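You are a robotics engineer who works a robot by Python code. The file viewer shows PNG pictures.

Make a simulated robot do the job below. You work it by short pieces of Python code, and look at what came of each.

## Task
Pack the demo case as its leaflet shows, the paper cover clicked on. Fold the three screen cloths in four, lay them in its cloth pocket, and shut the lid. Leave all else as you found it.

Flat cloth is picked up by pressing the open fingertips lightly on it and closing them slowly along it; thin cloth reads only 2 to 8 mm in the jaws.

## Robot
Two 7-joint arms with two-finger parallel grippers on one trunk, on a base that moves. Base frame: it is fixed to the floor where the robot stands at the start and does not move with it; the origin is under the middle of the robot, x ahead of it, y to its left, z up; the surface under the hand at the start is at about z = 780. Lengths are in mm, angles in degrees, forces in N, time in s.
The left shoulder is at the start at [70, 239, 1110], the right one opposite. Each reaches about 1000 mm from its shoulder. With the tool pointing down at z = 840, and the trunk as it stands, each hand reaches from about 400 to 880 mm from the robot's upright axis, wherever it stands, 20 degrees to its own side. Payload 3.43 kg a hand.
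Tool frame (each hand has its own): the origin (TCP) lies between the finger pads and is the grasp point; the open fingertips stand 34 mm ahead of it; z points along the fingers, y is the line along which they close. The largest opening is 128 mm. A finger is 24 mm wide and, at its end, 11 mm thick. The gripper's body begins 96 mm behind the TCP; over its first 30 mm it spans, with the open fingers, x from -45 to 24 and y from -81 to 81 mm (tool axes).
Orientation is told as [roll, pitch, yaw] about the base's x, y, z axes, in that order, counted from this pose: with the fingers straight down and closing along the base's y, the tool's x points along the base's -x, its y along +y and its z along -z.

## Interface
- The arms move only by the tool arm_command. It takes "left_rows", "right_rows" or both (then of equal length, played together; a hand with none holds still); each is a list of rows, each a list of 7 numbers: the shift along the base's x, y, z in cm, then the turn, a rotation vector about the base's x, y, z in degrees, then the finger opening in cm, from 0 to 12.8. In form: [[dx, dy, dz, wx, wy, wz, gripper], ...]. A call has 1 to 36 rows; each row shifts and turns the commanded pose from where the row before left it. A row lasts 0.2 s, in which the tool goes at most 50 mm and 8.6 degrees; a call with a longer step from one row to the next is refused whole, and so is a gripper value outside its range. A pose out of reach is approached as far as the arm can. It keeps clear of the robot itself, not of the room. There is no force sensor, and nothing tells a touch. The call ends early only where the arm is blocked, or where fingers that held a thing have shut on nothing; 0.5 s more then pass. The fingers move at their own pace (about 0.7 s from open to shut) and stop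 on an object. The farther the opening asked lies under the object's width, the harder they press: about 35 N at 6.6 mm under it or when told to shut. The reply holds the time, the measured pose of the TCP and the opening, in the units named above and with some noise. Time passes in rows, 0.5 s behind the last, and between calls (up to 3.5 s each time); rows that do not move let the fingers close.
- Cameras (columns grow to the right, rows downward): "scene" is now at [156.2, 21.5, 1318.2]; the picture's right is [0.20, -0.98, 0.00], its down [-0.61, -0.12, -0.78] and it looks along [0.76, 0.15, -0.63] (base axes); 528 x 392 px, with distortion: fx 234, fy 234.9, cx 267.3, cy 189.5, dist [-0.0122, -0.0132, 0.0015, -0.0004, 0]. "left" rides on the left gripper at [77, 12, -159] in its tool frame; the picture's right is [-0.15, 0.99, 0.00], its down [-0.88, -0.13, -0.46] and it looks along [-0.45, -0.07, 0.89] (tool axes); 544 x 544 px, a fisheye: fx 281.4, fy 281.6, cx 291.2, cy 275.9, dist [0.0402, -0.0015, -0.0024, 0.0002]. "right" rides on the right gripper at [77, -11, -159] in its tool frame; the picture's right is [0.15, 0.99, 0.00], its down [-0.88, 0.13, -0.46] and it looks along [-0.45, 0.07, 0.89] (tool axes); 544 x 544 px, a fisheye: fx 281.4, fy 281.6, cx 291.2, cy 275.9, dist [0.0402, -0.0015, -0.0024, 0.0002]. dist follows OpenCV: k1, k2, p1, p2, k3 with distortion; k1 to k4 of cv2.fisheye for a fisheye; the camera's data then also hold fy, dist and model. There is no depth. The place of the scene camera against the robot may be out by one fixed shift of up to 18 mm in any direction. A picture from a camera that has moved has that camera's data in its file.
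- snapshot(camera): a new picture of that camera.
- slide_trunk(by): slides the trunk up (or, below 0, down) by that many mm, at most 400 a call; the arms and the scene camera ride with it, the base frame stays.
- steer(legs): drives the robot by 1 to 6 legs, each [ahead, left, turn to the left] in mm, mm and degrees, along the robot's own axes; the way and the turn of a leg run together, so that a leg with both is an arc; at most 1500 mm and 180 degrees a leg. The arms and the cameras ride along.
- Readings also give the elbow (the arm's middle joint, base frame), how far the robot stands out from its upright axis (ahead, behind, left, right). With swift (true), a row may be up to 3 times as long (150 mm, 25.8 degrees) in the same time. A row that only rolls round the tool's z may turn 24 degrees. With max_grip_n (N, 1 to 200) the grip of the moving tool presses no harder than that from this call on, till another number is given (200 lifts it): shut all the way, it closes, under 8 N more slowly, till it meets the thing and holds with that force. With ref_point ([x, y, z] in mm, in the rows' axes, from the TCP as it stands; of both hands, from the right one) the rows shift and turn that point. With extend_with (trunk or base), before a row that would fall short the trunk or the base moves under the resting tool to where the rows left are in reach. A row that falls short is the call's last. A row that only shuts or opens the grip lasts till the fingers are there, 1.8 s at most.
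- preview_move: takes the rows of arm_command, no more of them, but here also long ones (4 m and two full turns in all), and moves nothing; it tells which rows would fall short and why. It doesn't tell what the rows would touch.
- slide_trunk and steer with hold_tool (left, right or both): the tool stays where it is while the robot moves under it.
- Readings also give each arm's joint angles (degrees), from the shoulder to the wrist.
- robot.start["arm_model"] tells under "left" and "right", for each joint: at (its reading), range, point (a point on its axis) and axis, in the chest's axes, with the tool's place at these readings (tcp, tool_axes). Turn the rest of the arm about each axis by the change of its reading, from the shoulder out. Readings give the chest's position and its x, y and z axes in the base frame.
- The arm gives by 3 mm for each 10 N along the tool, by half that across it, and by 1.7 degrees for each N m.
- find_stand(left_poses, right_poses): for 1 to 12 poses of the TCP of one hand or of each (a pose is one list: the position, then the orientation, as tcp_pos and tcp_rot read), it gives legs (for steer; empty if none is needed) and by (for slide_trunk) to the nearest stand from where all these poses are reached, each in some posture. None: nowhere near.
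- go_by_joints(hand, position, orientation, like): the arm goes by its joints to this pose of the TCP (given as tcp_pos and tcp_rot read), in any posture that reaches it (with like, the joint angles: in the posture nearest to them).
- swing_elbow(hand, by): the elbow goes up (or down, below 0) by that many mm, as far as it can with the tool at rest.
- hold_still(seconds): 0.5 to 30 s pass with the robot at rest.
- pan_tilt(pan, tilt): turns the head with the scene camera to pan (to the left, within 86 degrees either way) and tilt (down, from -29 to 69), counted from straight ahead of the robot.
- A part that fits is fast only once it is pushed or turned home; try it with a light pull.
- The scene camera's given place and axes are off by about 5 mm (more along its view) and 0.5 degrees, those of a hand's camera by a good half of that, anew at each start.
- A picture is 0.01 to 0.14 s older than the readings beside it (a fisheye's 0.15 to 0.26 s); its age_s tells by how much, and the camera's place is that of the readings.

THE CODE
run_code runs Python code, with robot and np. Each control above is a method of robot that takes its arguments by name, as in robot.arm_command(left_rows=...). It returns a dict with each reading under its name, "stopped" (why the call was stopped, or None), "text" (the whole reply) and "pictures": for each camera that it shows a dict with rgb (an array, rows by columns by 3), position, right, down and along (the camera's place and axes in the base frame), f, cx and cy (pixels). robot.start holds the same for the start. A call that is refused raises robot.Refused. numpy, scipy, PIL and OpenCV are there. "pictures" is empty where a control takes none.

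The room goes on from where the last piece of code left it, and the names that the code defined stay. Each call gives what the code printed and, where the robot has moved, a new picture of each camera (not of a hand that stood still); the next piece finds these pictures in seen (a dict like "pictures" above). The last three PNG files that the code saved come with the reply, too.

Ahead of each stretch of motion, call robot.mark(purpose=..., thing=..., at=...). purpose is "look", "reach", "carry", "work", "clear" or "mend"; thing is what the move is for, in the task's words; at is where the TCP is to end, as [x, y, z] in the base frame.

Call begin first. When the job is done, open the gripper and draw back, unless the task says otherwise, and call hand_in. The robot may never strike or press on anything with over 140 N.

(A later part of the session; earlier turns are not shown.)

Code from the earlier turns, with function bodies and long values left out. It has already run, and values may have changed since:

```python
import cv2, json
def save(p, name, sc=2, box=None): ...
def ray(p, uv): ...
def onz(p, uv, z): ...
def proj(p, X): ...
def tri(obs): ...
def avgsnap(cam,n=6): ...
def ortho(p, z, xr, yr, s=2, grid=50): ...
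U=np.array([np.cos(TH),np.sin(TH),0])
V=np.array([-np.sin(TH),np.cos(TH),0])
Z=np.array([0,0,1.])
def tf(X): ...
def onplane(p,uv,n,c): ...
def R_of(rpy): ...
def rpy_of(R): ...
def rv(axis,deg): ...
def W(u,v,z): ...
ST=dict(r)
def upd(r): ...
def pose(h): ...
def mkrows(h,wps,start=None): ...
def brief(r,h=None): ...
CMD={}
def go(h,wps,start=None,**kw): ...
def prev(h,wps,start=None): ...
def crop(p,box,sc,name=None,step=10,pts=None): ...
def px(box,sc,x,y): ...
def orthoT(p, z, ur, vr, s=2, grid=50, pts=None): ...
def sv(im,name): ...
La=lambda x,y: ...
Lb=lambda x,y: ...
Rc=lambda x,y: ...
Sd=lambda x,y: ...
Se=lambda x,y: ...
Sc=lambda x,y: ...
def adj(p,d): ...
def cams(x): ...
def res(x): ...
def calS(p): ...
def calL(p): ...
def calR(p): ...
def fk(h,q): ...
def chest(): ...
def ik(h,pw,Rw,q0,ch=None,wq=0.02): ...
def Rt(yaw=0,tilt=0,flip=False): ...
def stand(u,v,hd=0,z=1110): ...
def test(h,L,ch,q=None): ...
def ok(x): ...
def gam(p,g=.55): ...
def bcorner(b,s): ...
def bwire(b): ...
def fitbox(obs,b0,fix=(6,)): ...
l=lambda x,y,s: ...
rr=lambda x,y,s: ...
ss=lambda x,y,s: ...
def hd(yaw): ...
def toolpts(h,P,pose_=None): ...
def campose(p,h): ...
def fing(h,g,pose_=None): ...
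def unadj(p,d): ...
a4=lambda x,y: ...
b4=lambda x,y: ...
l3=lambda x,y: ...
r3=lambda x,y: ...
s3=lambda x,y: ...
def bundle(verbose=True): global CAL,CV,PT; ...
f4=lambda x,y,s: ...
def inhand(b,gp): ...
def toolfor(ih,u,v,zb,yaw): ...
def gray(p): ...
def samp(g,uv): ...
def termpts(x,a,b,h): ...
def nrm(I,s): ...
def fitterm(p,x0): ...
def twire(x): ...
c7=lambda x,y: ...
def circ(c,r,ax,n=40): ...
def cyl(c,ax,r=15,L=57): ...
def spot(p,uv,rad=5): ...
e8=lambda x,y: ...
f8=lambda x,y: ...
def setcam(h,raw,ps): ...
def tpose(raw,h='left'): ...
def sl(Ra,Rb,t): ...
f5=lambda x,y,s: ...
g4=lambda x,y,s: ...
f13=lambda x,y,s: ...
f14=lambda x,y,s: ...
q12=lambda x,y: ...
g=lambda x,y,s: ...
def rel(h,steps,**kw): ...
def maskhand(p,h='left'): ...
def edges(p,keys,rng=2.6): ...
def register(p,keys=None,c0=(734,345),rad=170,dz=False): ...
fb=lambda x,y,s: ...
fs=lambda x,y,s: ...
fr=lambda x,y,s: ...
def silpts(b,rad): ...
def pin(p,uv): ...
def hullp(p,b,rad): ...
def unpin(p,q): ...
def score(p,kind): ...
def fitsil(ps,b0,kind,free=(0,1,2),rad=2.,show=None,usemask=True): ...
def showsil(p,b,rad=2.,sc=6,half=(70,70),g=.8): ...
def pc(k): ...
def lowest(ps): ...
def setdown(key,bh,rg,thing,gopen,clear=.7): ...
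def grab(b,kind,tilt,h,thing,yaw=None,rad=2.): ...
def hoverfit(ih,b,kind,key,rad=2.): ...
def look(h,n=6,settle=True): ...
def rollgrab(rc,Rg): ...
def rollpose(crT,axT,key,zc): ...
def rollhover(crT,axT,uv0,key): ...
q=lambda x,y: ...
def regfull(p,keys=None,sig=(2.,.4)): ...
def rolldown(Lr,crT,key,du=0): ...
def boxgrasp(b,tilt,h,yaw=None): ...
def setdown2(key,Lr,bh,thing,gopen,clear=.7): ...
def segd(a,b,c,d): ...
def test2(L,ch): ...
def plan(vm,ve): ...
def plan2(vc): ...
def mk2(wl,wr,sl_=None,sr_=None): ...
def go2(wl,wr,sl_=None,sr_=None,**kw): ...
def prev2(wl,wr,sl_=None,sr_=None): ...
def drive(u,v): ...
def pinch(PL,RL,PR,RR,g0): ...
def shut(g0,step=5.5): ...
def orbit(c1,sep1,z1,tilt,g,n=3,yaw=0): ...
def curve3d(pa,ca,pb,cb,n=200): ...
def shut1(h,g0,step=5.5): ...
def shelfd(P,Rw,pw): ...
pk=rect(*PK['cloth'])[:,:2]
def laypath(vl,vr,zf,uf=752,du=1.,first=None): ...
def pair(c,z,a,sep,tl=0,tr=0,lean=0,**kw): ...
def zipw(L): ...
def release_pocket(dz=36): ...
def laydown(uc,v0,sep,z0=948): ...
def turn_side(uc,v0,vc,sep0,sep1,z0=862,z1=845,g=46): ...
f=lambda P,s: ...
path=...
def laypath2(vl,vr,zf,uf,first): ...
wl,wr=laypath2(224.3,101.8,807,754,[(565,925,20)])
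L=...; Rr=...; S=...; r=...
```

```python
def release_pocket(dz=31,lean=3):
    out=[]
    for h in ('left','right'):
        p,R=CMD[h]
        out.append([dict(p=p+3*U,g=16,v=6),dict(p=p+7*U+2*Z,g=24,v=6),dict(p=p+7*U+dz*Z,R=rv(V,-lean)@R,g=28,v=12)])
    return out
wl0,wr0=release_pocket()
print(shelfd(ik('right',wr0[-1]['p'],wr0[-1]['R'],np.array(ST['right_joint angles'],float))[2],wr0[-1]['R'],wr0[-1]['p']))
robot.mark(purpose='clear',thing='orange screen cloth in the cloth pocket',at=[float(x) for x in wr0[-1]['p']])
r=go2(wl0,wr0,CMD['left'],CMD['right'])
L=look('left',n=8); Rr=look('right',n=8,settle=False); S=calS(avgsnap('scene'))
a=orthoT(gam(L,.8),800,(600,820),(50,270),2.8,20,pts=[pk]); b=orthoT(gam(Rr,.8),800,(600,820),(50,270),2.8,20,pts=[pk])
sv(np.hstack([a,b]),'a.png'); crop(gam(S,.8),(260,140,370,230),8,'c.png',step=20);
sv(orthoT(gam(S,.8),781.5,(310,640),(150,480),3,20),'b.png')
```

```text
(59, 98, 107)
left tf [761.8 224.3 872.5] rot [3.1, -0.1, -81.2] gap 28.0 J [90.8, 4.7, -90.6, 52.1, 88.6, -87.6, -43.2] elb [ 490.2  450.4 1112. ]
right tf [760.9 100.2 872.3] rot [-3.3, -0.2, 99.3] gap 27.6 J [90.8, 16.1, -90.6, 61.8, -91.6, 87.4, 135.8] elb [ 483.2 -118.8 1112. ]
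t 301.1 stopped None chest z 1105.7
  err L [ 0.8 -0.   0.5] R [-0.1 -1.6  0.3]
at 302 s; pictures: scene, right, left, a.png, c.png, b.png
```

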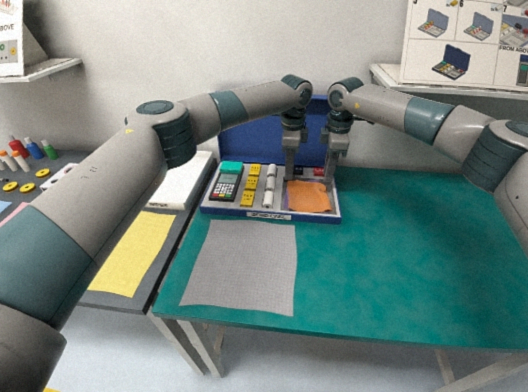

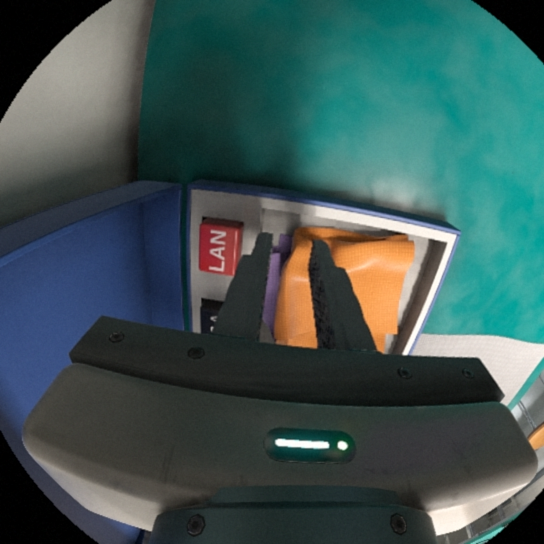

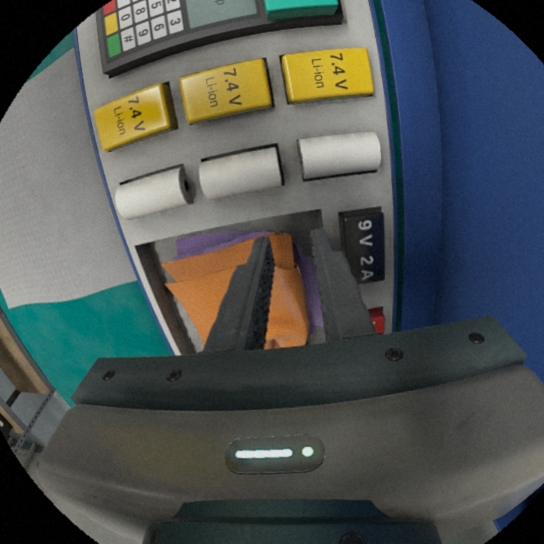

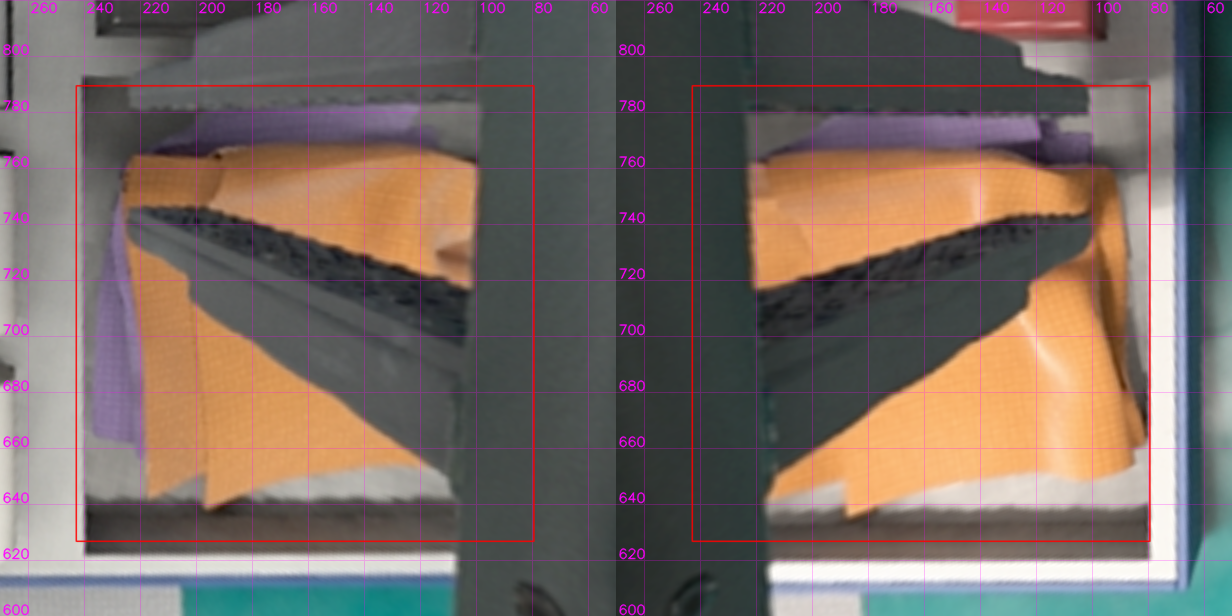

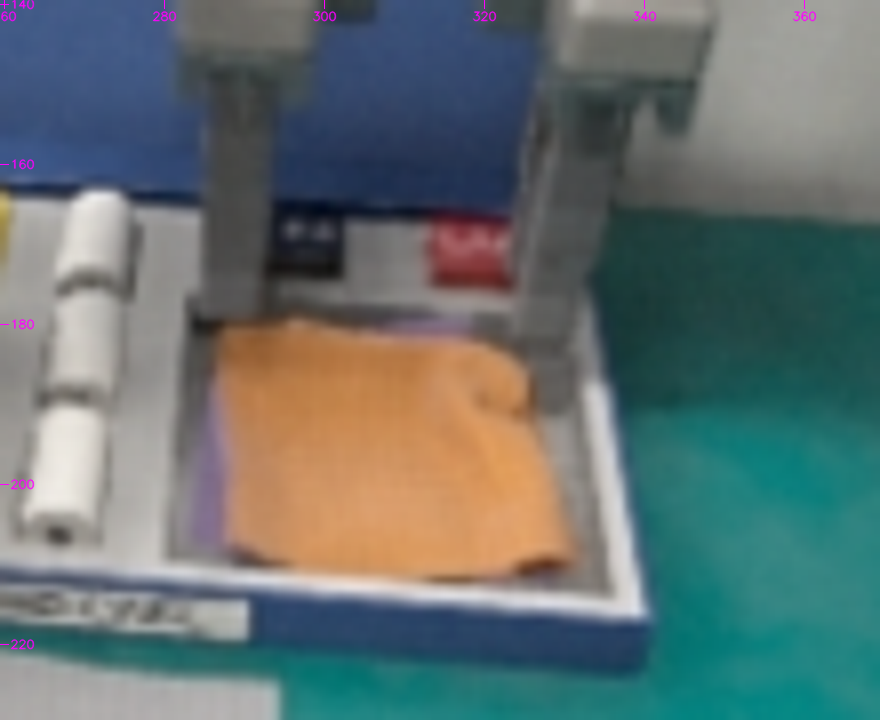

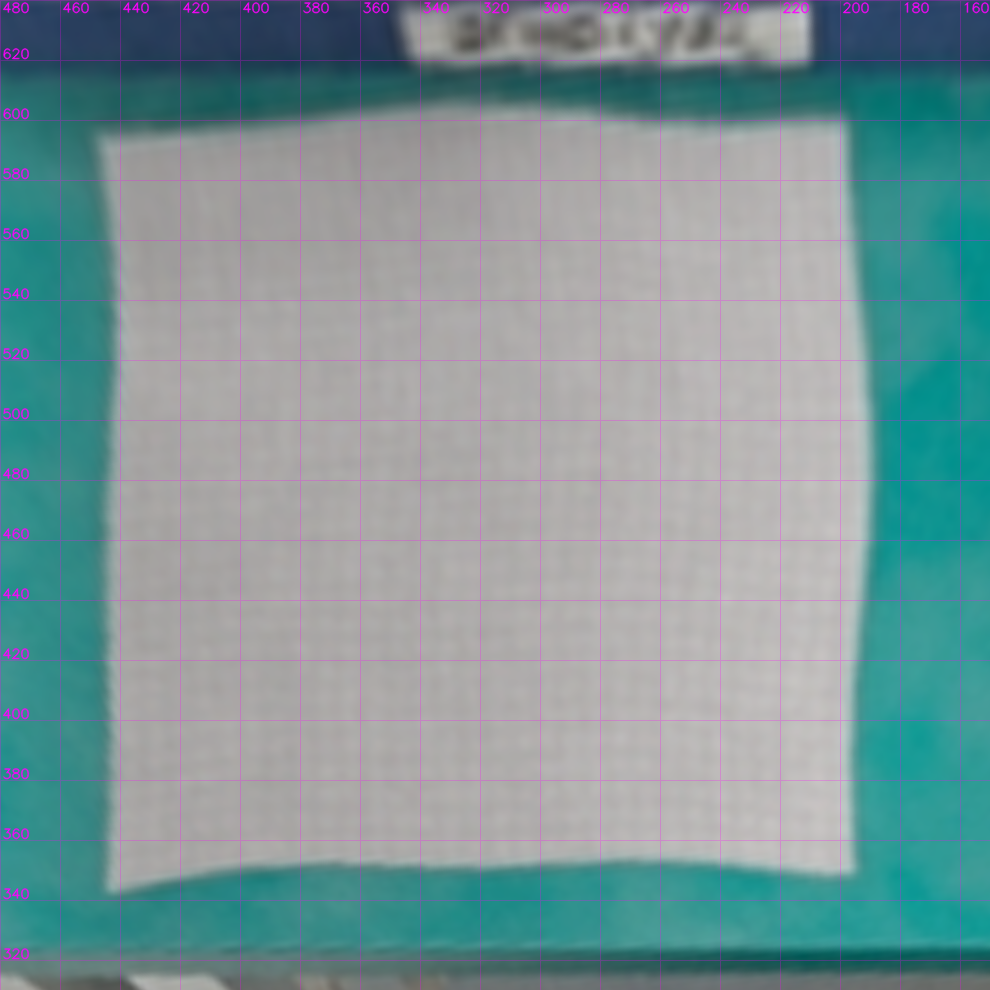

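```python
path=[pair((690,170),886,-86,124,0,0,5,g=34,v=36,b=30),pair((600,222),890,-62,152,0,0,3,g=42,b=30),pair((520,288),880,-30,190,0,0,0,g=42,b=30),pair((478,324.3),846,0.6,222,g=42)]
wl1,wr1=zipw(path)
r=prev2(wl1,wr1,CMD['left'],CMD['right'])
if 'every row' in r['text']:
    robot.mark(purpose='reach',thing='grey screen cloth: ends of its midline',at=[float(x) for x in wr1[-1]['p']])
    r=go2(wl1,wr1,CMD['left'],CMD['right'])
    L=look('left',n=8); Rr=look('right',n=8,settle=False); S=calS(avgsnap('scene'))
    sv(np.vstack([orthoT(gam(Rr,.8),781.5,(470,630),(170,470),3.4,20),orthoT(gam(L,.8),781.5,(320,480),(170,470),3.4,20)]),'a.png')
    crop(gam(Rr,.8),(320,0,544,230),4,'c.png',step=20);
```

```text
16 rows (step 1): every row is in reach
left tf [367.3 323.8 846.9] rot [0.0, -0.2, 9.4] gap 42.0 J [87.1, 32.9, -92.9, 141.3, 84.6, -89.3, 108.4] elb [ 436.   652.7 1093. ]
right tf [588.5 325.8 847. ] rot [-0.1, 0.3, -170.4] gap 41.6 J [88.5, 0.3, -92.3, 79.7, -91.5, 87.2, 79.4] elb [ 490.2   -0.4 1101. ]
t 306.1 stopped None chest z 1113.5
  err L [0.3 0.7 0.9] R [-0.5  0.3  1. ]
at 307 s; pictures: scene, right, left, a.png, c.png
```

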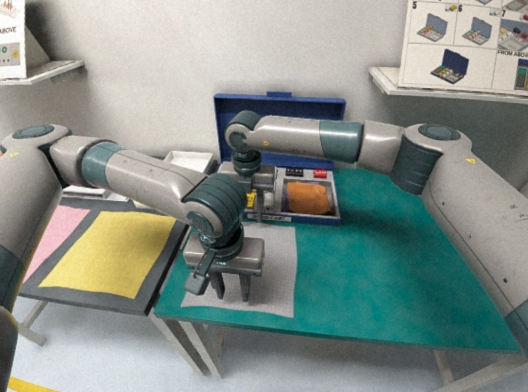

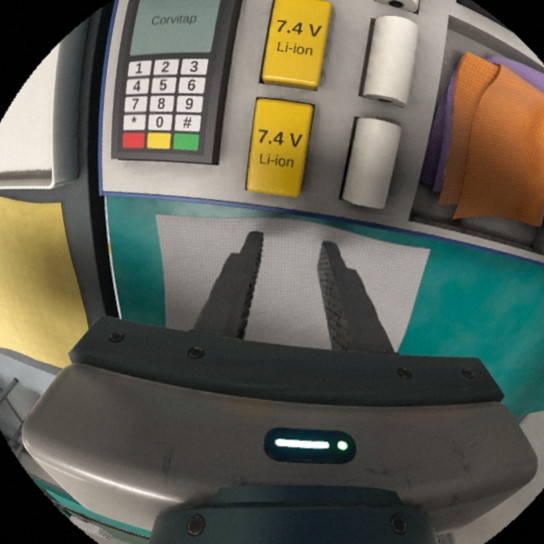

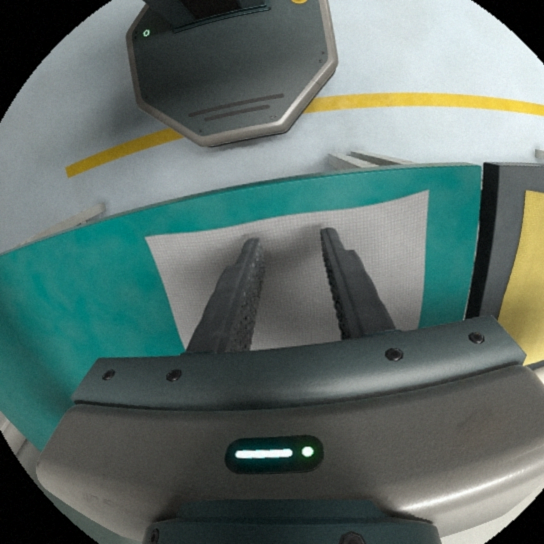

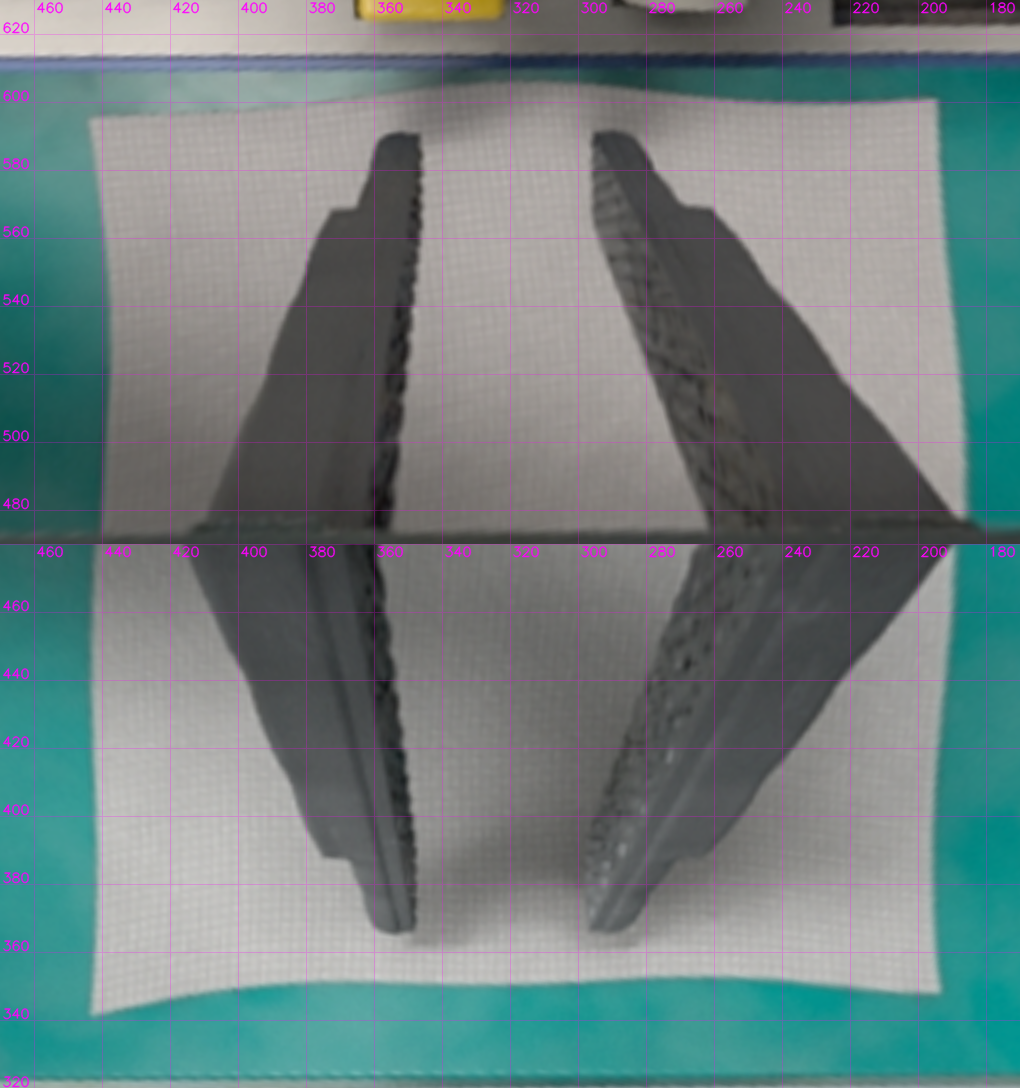

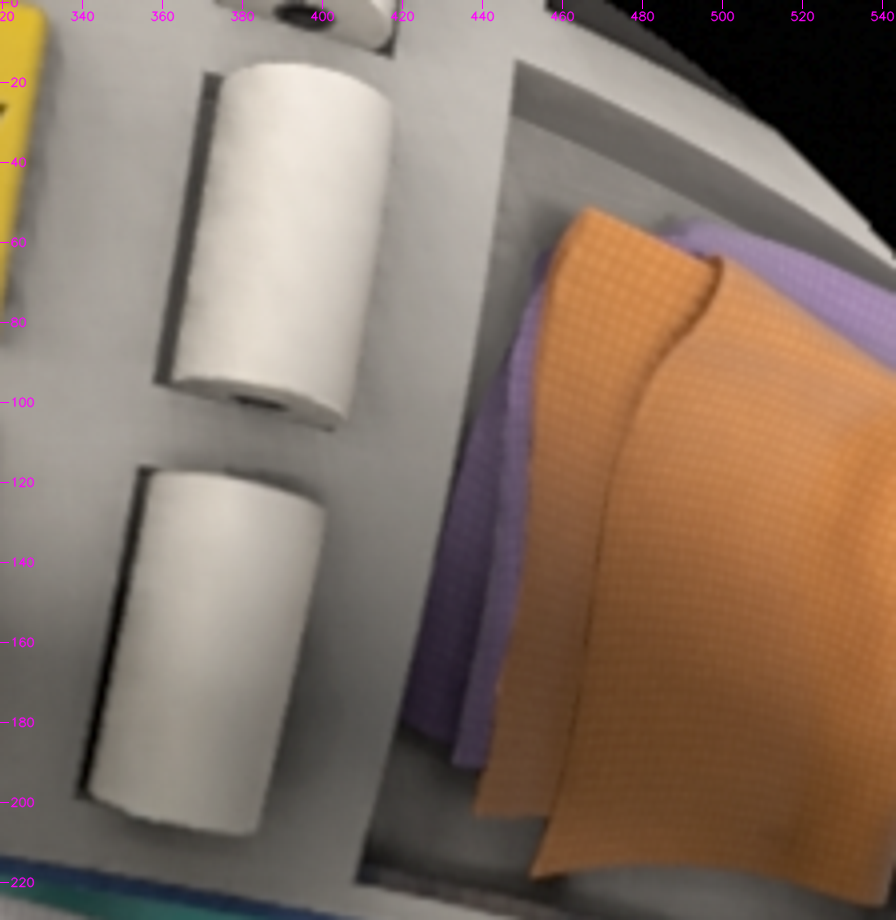

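```python
PL=W(366.5,320.2,813.8); PR=W(589.5,323.2,813.8); RL=Rt(0.7); RR=Rt(180.7)
r=pinch(PL,RL,PR,RR,42)
if not r['stopped']: r=shut(42)
L=look('left',n=8); Rr=look('right',n=8,settle=False)
sv(np.vstack([orthoT(gam(Rr,.8),781.5,(490,630),(170,470),3.4,20),orthoT(gam(L,.8),781.5,(320,460),(170,470),3.4,20)]),'a.png')
```

```text
left tf [366.6 319.8 815.3] rot [-0.1, 0.1, 10.2] gap 41.6 J [83.3, 32.4, -95.4, 140.2, 79.4, -88.6, 109.0] elb [ 436.3  648.6 1067. ]
right tf [589.4 322.9 815.4] rot [0.0, -0.3, -169.9] gap 41.6 J [86.0, 0.3, -93.8, 78.7, -93.1, 85.4, 78.0] elb [ 490.1   -1.4 1082. ]
t 307.8 stopped None chest z 1113.7
  err L [ 0.1 -0.4  1.5] R [-0.1 -0.3  1.6]
left tf [367.1 319.5 815.4] rot [-0.3, -0.1, 10.3] gap 1.6 J [83.3, 32.5, -95.3, 140.2, 79.2, -88.6, 109.0] elb [ 435.5  649.7 1067. ]
right tf [589.1 322.6 815.4] rot [0.0, -0.4, -169.9] gap 1.6 J [86.0, 0.2, -93.8, 78.6, -93.0, 85.5, 77.9] elb [ 489.1   -1.2 1082. ]
t 314.3 stopped None chest z 1113.5
at 315 s; pictures: scene, right, left, a.png
```

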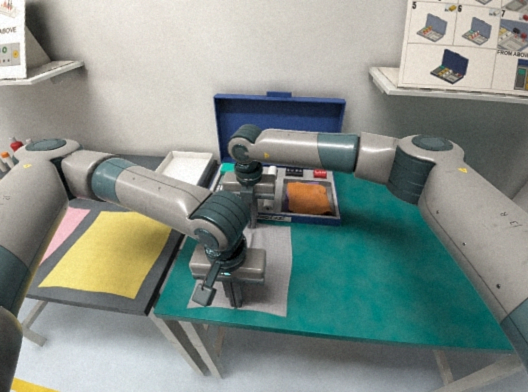

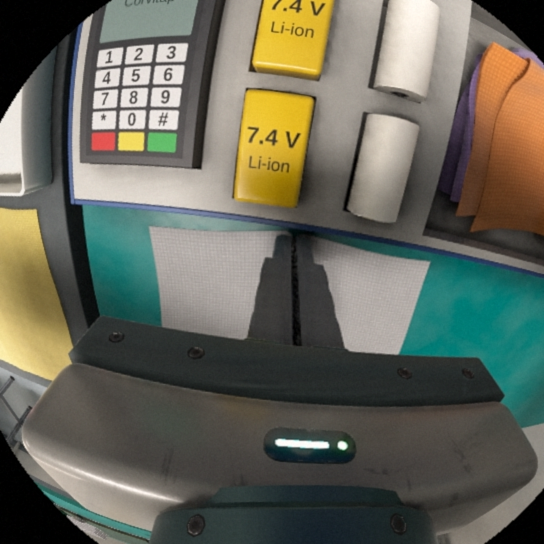

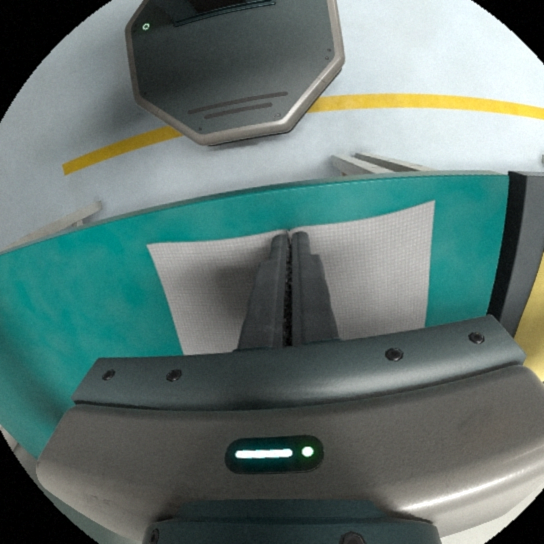

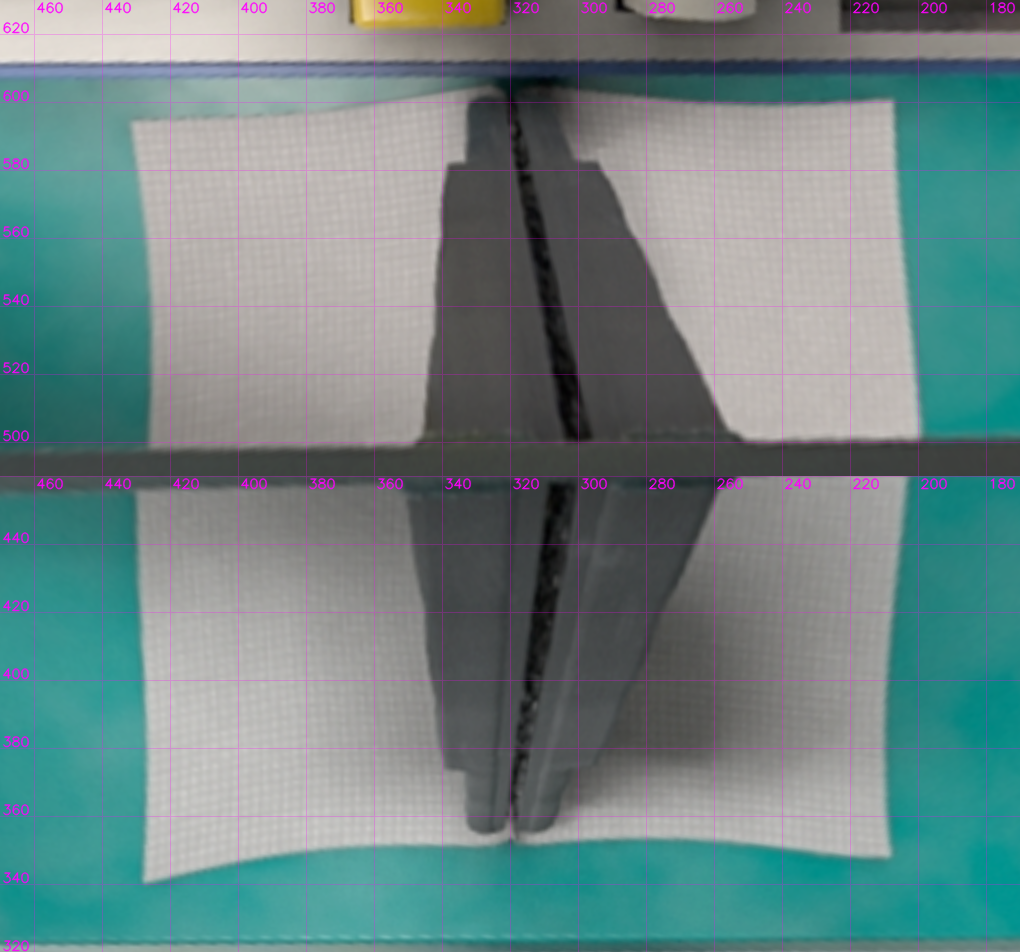

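```python
path=[pair((477.5,321.7),839,0.7,223,v=12,b=12),pair((475.5,280),909,0.4,223,v=20,b=25),pair((474,215),947,0,223,v=22,b=25),pair((474,116),947,0,223,v=22,b=15)]+laydown(474,116,223)
wl,wr=zipw(path)
r=prev2(wl,wr,CMD['left'],CMD['right'])
if 'every row' in r['text']:
    robot.mark(purpose='work',thing='grey screen cloth: first fold',at=[float(x) for x in W(585,-24,821)])
    wl,wr=zipw(path[:4]); r=go2(wl,wr,CMD['left'],CMD['right'])
    if not r['stopped'] and min(r['left_finger_gap'],r['right_finger_gap'])>0.8:
        wl,wr=zipw(path[4:]); r=go2(wl,wr,CMD['left'],CMD['right'])
        if not r['stopped']:
            wl,wr=zipw(turn_side(474,-36,34,223,126))
            robot.mark(purpose='reach',thing='grey screen cloth: midline for the second fold',at=[float(x) for x in wr[-1]['p']])
            r=go2(wl,wr,CMD['left'],CMD['right'])
    L=look('left',n=10); Rr=look('right',n=10,settle=False); S=calS(avgsnap('scene'))
    sv(np.hstack([orthoT(gam(L,.9),782,(320,640),(-70,130),3.2,20),orthoT(gam(Rr,.9),782,(320,640),(-70,130),3.2,20)]),'a.png')
```

```text
37 rows (step 2): every row is in reach
left tf [362.2 115.2 947.2] rot [0.1, 0.0, 9.3] gap 1.6 J [97.6, 1.8, -84.7, 119.5, 99.1, -91.2, 118.0] elb [ 485.7  427.9 1174. ]
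right tf [585.6 113.9 947.4] rot [-0.1, -0.4, -170.4] gap 1.6 J [95.4, 27.1, -86.4, 100.2, -84.0, 95.1, 73.3] elb [ 457.3 -197.7 1153. ]
t 319.5 stopped None chest z 1113.5
  err L [-0.3 -0.8  0.2] R [ 0.1 -2.1  0.4]
left tf [362.2 -36.7 862. ] rot [0.0, 0.1, 9.3] gap 29.6 J [90.6, -17.4, -92.5, 95.9, 90.1, -87.2, 113.3] elb [ 460.   288.2 1116. ]
right tf [586.5 -36.7 861.1] rot [-0.3, -0.1, -170.4] gap 29.6 J [88.3, 45.2, -89.6, 105.5, -91.4, 89.3, 60.2] elb [ 388.9 -313.2 1104. ]
t 325.0 stopped None chest z 1113.2
  err L [-0.3 -0.7  0. ] R [ 1.  -0.7 -0.9]
left tf [473.2  96.2 844.9] rot [0.0, 0.4, -80.3] gap 45.6 J [89.9, 2.4, -94.7, 101.8, 88.8, -85.7, 9.7] elb [ 489.6  433.3 1111. ]
right tf [474.4 -29.5 845.1] rot [-0.4, -0.3, 99.5] gap 45.6 J [86.4, 51.6, -90.8, 127.2, -94.5, 88.1, 165.6] elb [ 355.1 -347.2 1095. ]
t 327.9 stopped None chest z 1113.5
  err L [-0.8 -0.8 -0.1] R [ 0.4 -0.5  0.1]
at 328 s; pictures: scene, right, left, a.png
```

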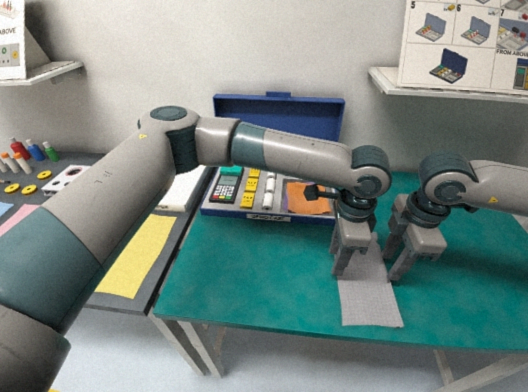

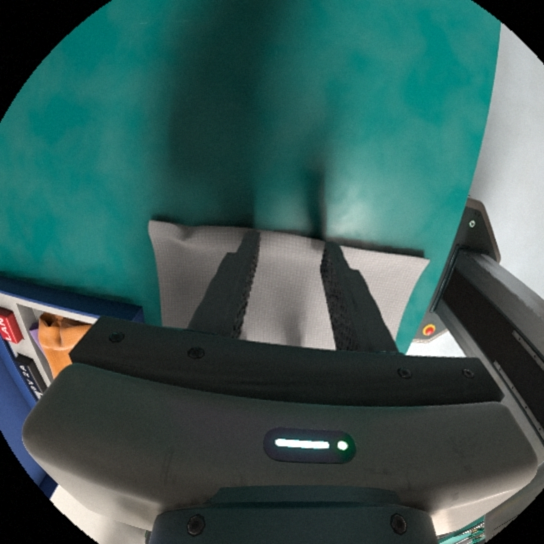

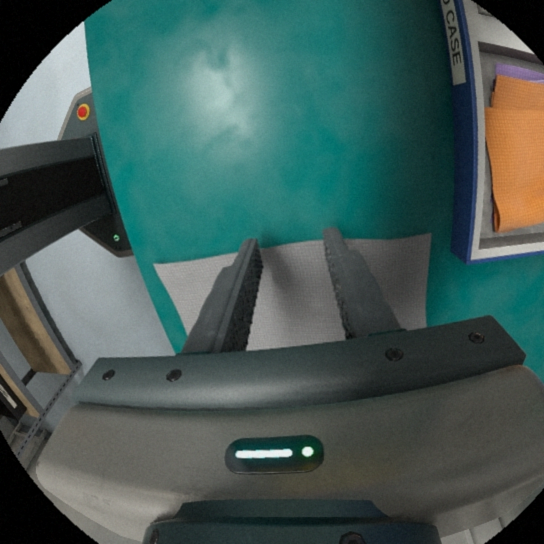

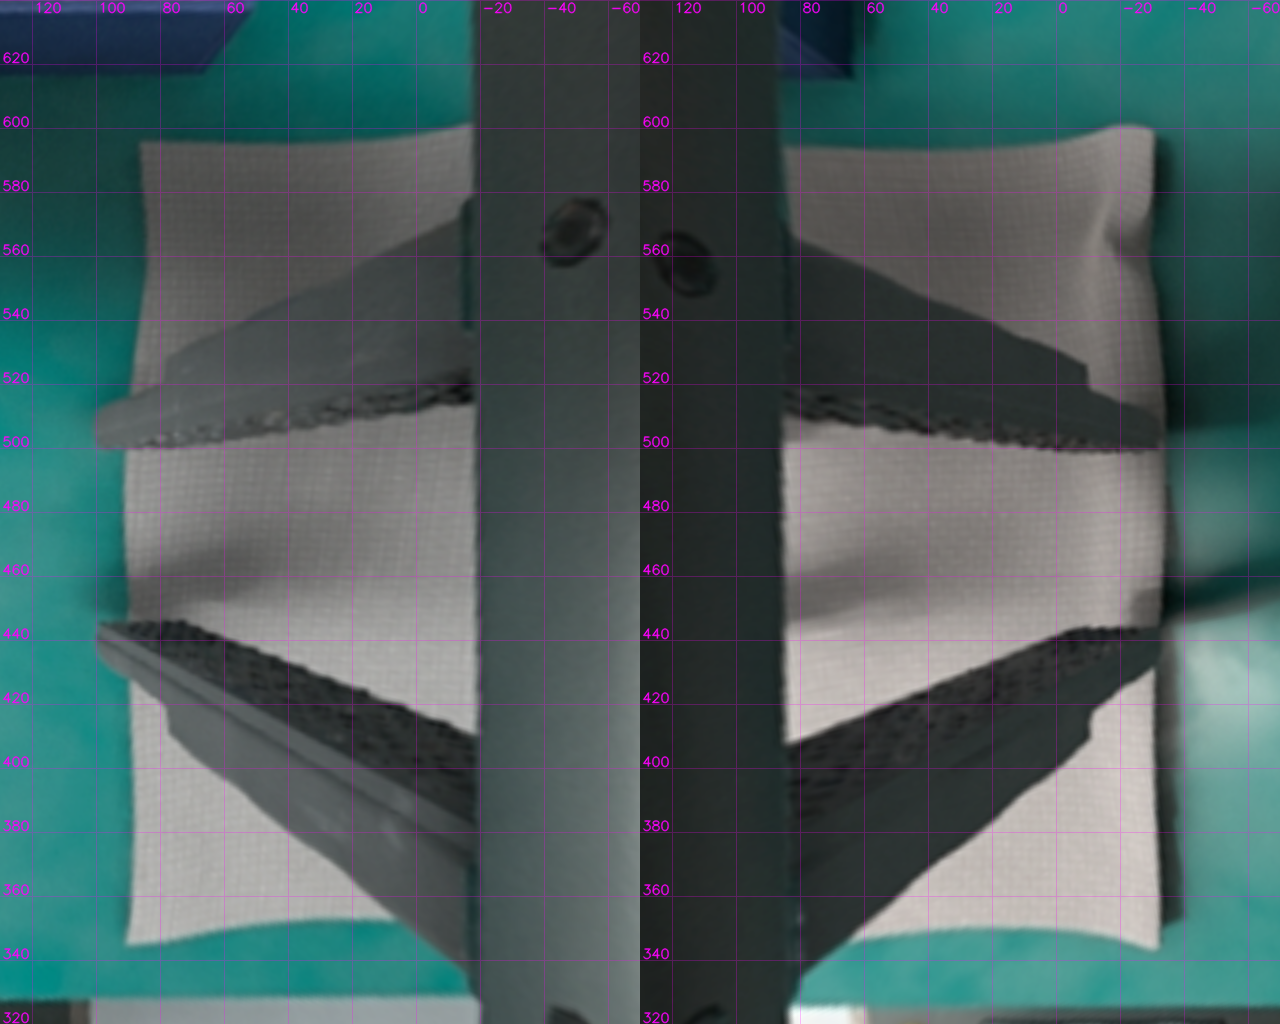

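```python
L=look('left',n=30,settle=False)
o=orthoT(L,782,(335,610),(55,105),4.5,0).astype(float).mean(2)
hp=o/cv2.GaussianBlur(o,(0,0),14); hp=cv2.GaussianBlur(hp,(0,0),sigmaX=1.0,sigmaY=6)
im=np.clip((hp-0.9)/0.2*255,0,255).astype(np.uint8); im=np.repeat(im[...,None],3,2)
im=np.ascontiguousarray(np.rot90(cv2.resize(im,None,fx=2.5,fy=1,interpolation=cv2.INTER_CUBIC),-1))
for v in range(60,105,5): y=int((105-v)*4.5*2.5); cv2.line(im,(0,y),(12,y),(255,0,255),1); cv2.putText(im,str(v),(14,y+4),0,.45,(255,0,255),1)
for u in range(340,610,20): x=int((u-335)*4.5); cv2.putText(im,str(u),(x-12,14),0,.45,(255,0,255),1)
sv(im,'a.png'); crop(L,(220,215,380,290),8,'b.png',step=10);
```

```text
at 328 s; pictures: a.png, b.png
```

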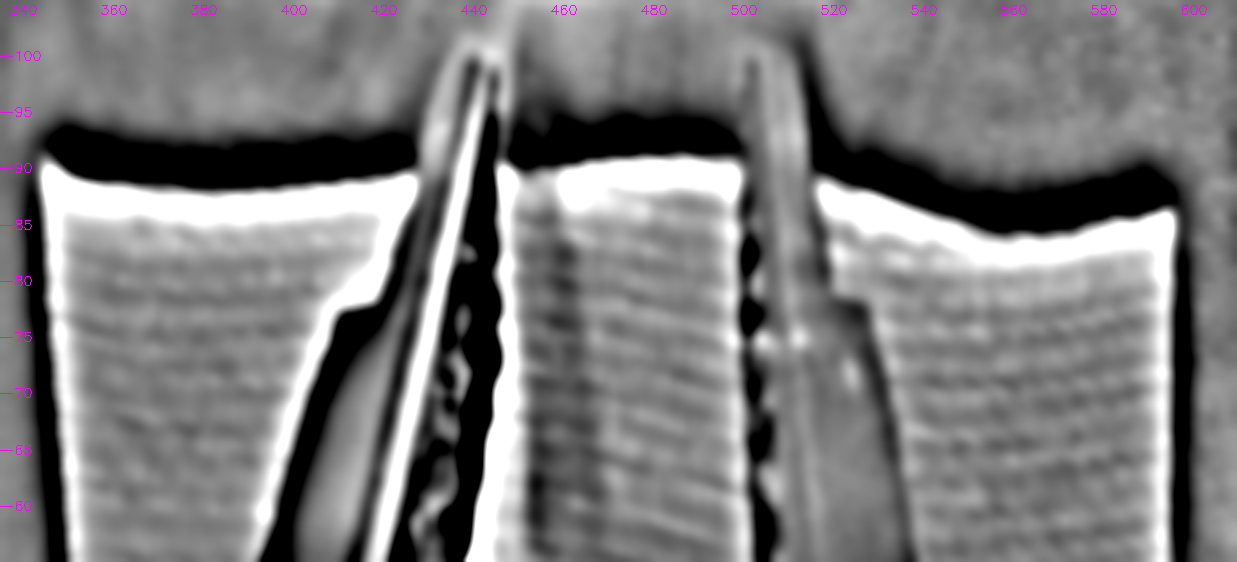

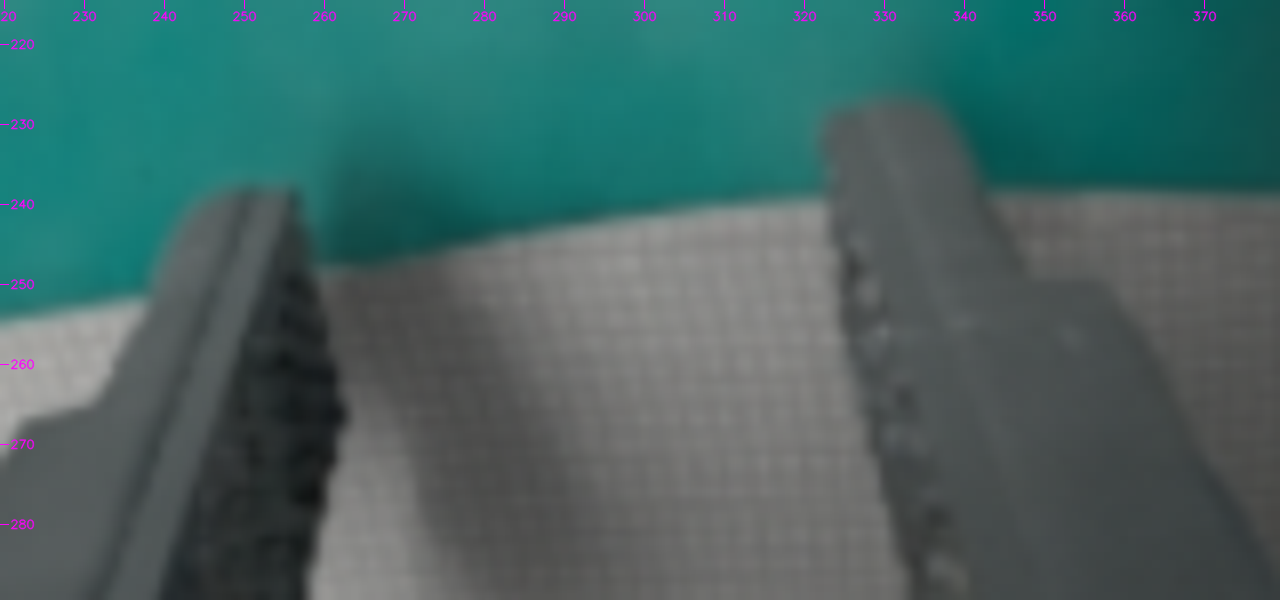

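```python
R3=Rt(90,3)
wr=[dict(p=W(473,2,824),R=R3,v=20,b=6),dict(p=W(473,2.5,814.9),v=4),dict(n=1),dict(p=W(473,-13.5,814.9),v=3.3),dict(n=1),dict(p=W(473,-14,827),v=8,b=3),dict(p=W(472.5,-31,836),R=Rt(90,0),v=14)]
wl=[dict(p=W(473,103,843)),dict(),dict(),dict(p=W(472.5,96,841)),dict(),dict(p=W(472,92,839)),dict(p=W(472,89,836))]
r=prev2(wl,wr,CMD['left'],CMD['right'])
if 'every row' in r['text']:
    robot.mark(purpose='work',thing='grey screen cloth: draw the top layer back to bare the lower edge',at=[float(x) for x in wr[-1]['p']])
    r=go2(wl,wr,CMD['left'],CMD['right'])
    L=look('left',n=20); Rr=look('right',n=10,settle=False); S=calS(avgsnap('scene'))
    sv(np.hstack([orthoT(gam(L,.9),782,(320,640),(-70,130),3.2,20),orthoT(gam(Rr,.9),782,(320,640),(-70,130),3.2,20)]),'a.png')
    crop(L,(220,215,380,290),8,'b.png',step=10);
```

```text
16 rows (step 1): every row is in reach
left tf [471.4  88.5 836. ] rot [0.1, 0.4, -80.2] gap 45.6 J [89.1, 1.3, -95.1, 100.9, 87.9, -85.4, 10.1] elb [ 489.1  424.3 1104. ]
right tf [473.1 -31.1 835.8] rot [-0.2, -0.4, 99.6] gap 45.6 J [84.6, 51.8, -90.2, 127.1, -95.7, 88.1, 165.2] elb [ 352.8 -348.9 1086. ]
t 332.2 stopped None chest z 1113.5
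  err L [-0.6 -0.5  0. ] R [ 0.6 -0.1 -0.2]
at 333 s; pictures: scene, right, left, a.png, b.png
```

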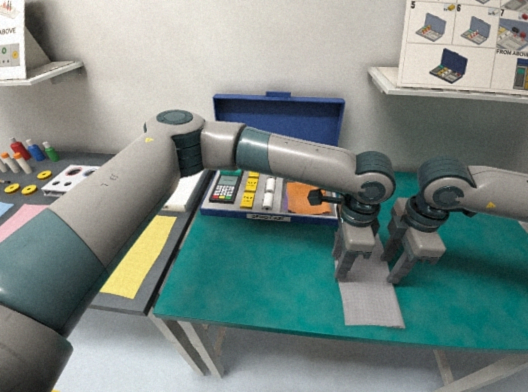

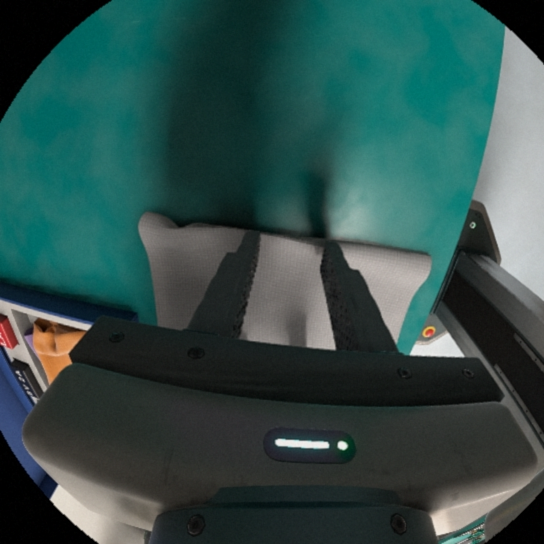

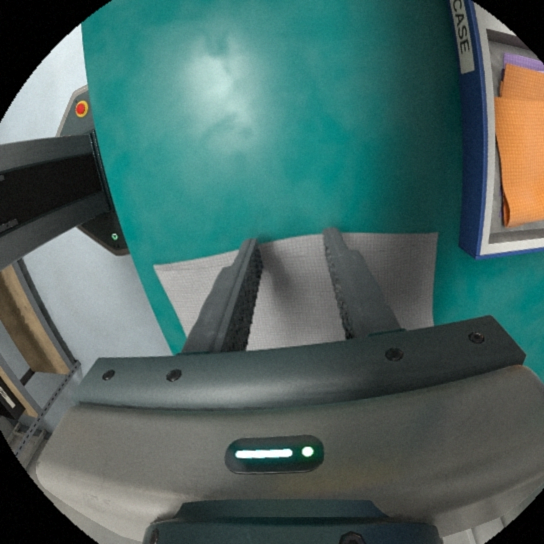

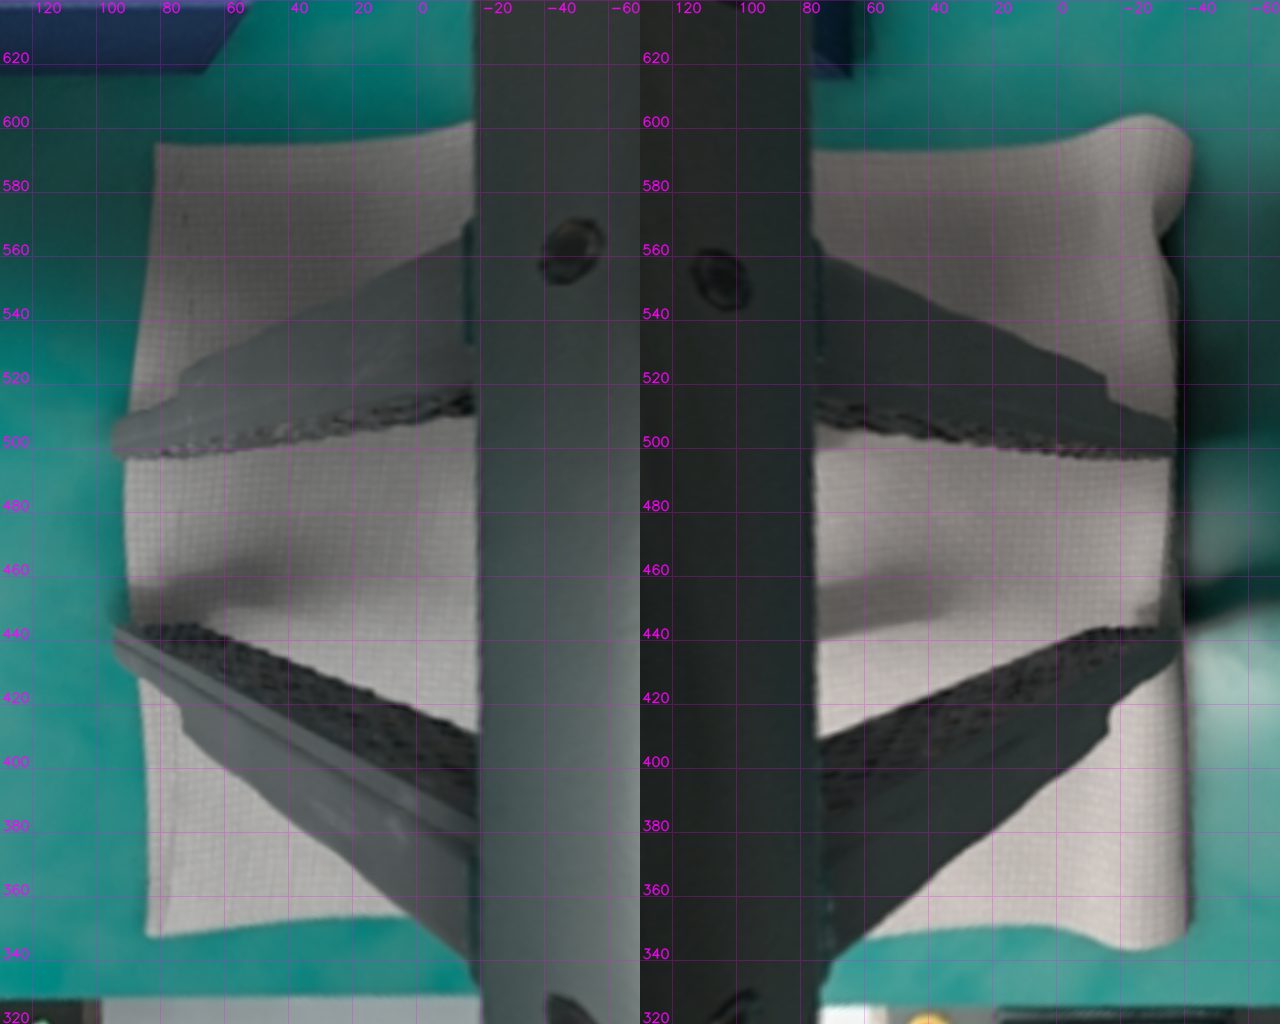

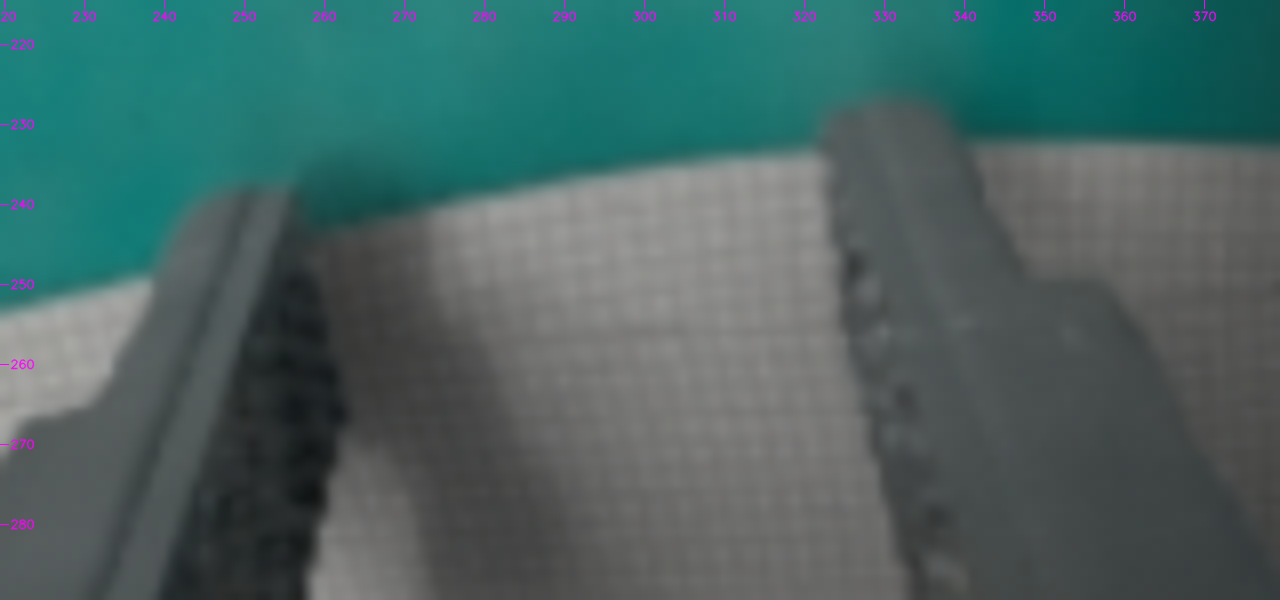

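```python
PL=W(471.5,88.3,813.8); PR=W(472.5,-34.5,814.0); RL=Rt(-90,0); RR=Rt(90,0)
robot.mark(purpose='reach',thing='grey screen cloth: midline for the second fold',at=[float(x) for x in PR])
wl=[dict(p=PL+6*Z,R=RL,v=16),dict(p=PL,v=3.5),dict(n=1)]
wr=[dict(p=W(472.5,-32,823),R=RR,v=16),dict(p=PR,v=3.5),dict(n=1)]
r=go2(wl,wr)
if not r['stopped']:
    L0=look('left',n=8,settle=False); R0=look('right',n=8,settle=False)
    r=shut(46)
L=look('left',n=8); Rr=look('right',n=8,settle=False); S=calS(avgsnap('scene'))
sv(np.hstack([orthoT(gam(L0,.9),782,(320,640),(-5,125),2.4,20),orthoT(gam(L,.9),782,(320,640),(-5,125),2.4,20),orthoT(gam(R0,.9),782,(320,640),(-65,65),2.4,20),orthoT(gam(Rr,.9),782,(320,640),(-65,65),2.4,20)]),'a.png')
crop(gam(S,.8),(315,215,425,335),8,'c.png',step=20);
```

```text
left tf [471.5  88.4 815.4] rot [-0.3, -0.2, -81.2] gap 45.2 J [87.2, 1.5, -96.2, 100.3, 86.1, -84.1, 8.5] elb [ 489.4  426.2 1089. ]
right tf [471.9 -34.  815.8] rot [-0.2, 0.0, 99.0] gap 45.6 J [83.6, 51.9, -92.5, 126.8, -98.1, 86.3, 165.6] elb [ 351.6 -349.7 1080. ]
t 334.4 stopped None chest z 1113.2
  err L [-0.   0.1  1.6] R [-0.6  0.5  1.8]
left tf [471.3  88.  815.3] rot [0.1, -0.4, -80.9] gap 1.6 J [87.2, 1.6, -96.2, 100.8, 85.7, -83.9, 9.2] elb [ 489.6  427.2 1089. ]
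right tf [472.7 -34.3 815.6] rot [-0.2, 0.0, 98.9] gap 6.8 J [83.5, 52.0, -92.4, 126.7, -98.1, 86.3, 165.6] elb [ 351.6 -349.7 1079. ]
t 342.1 stopped None chest z 1113.1
at 343 s; pictures: scene, right, left, a.png, c.png
```

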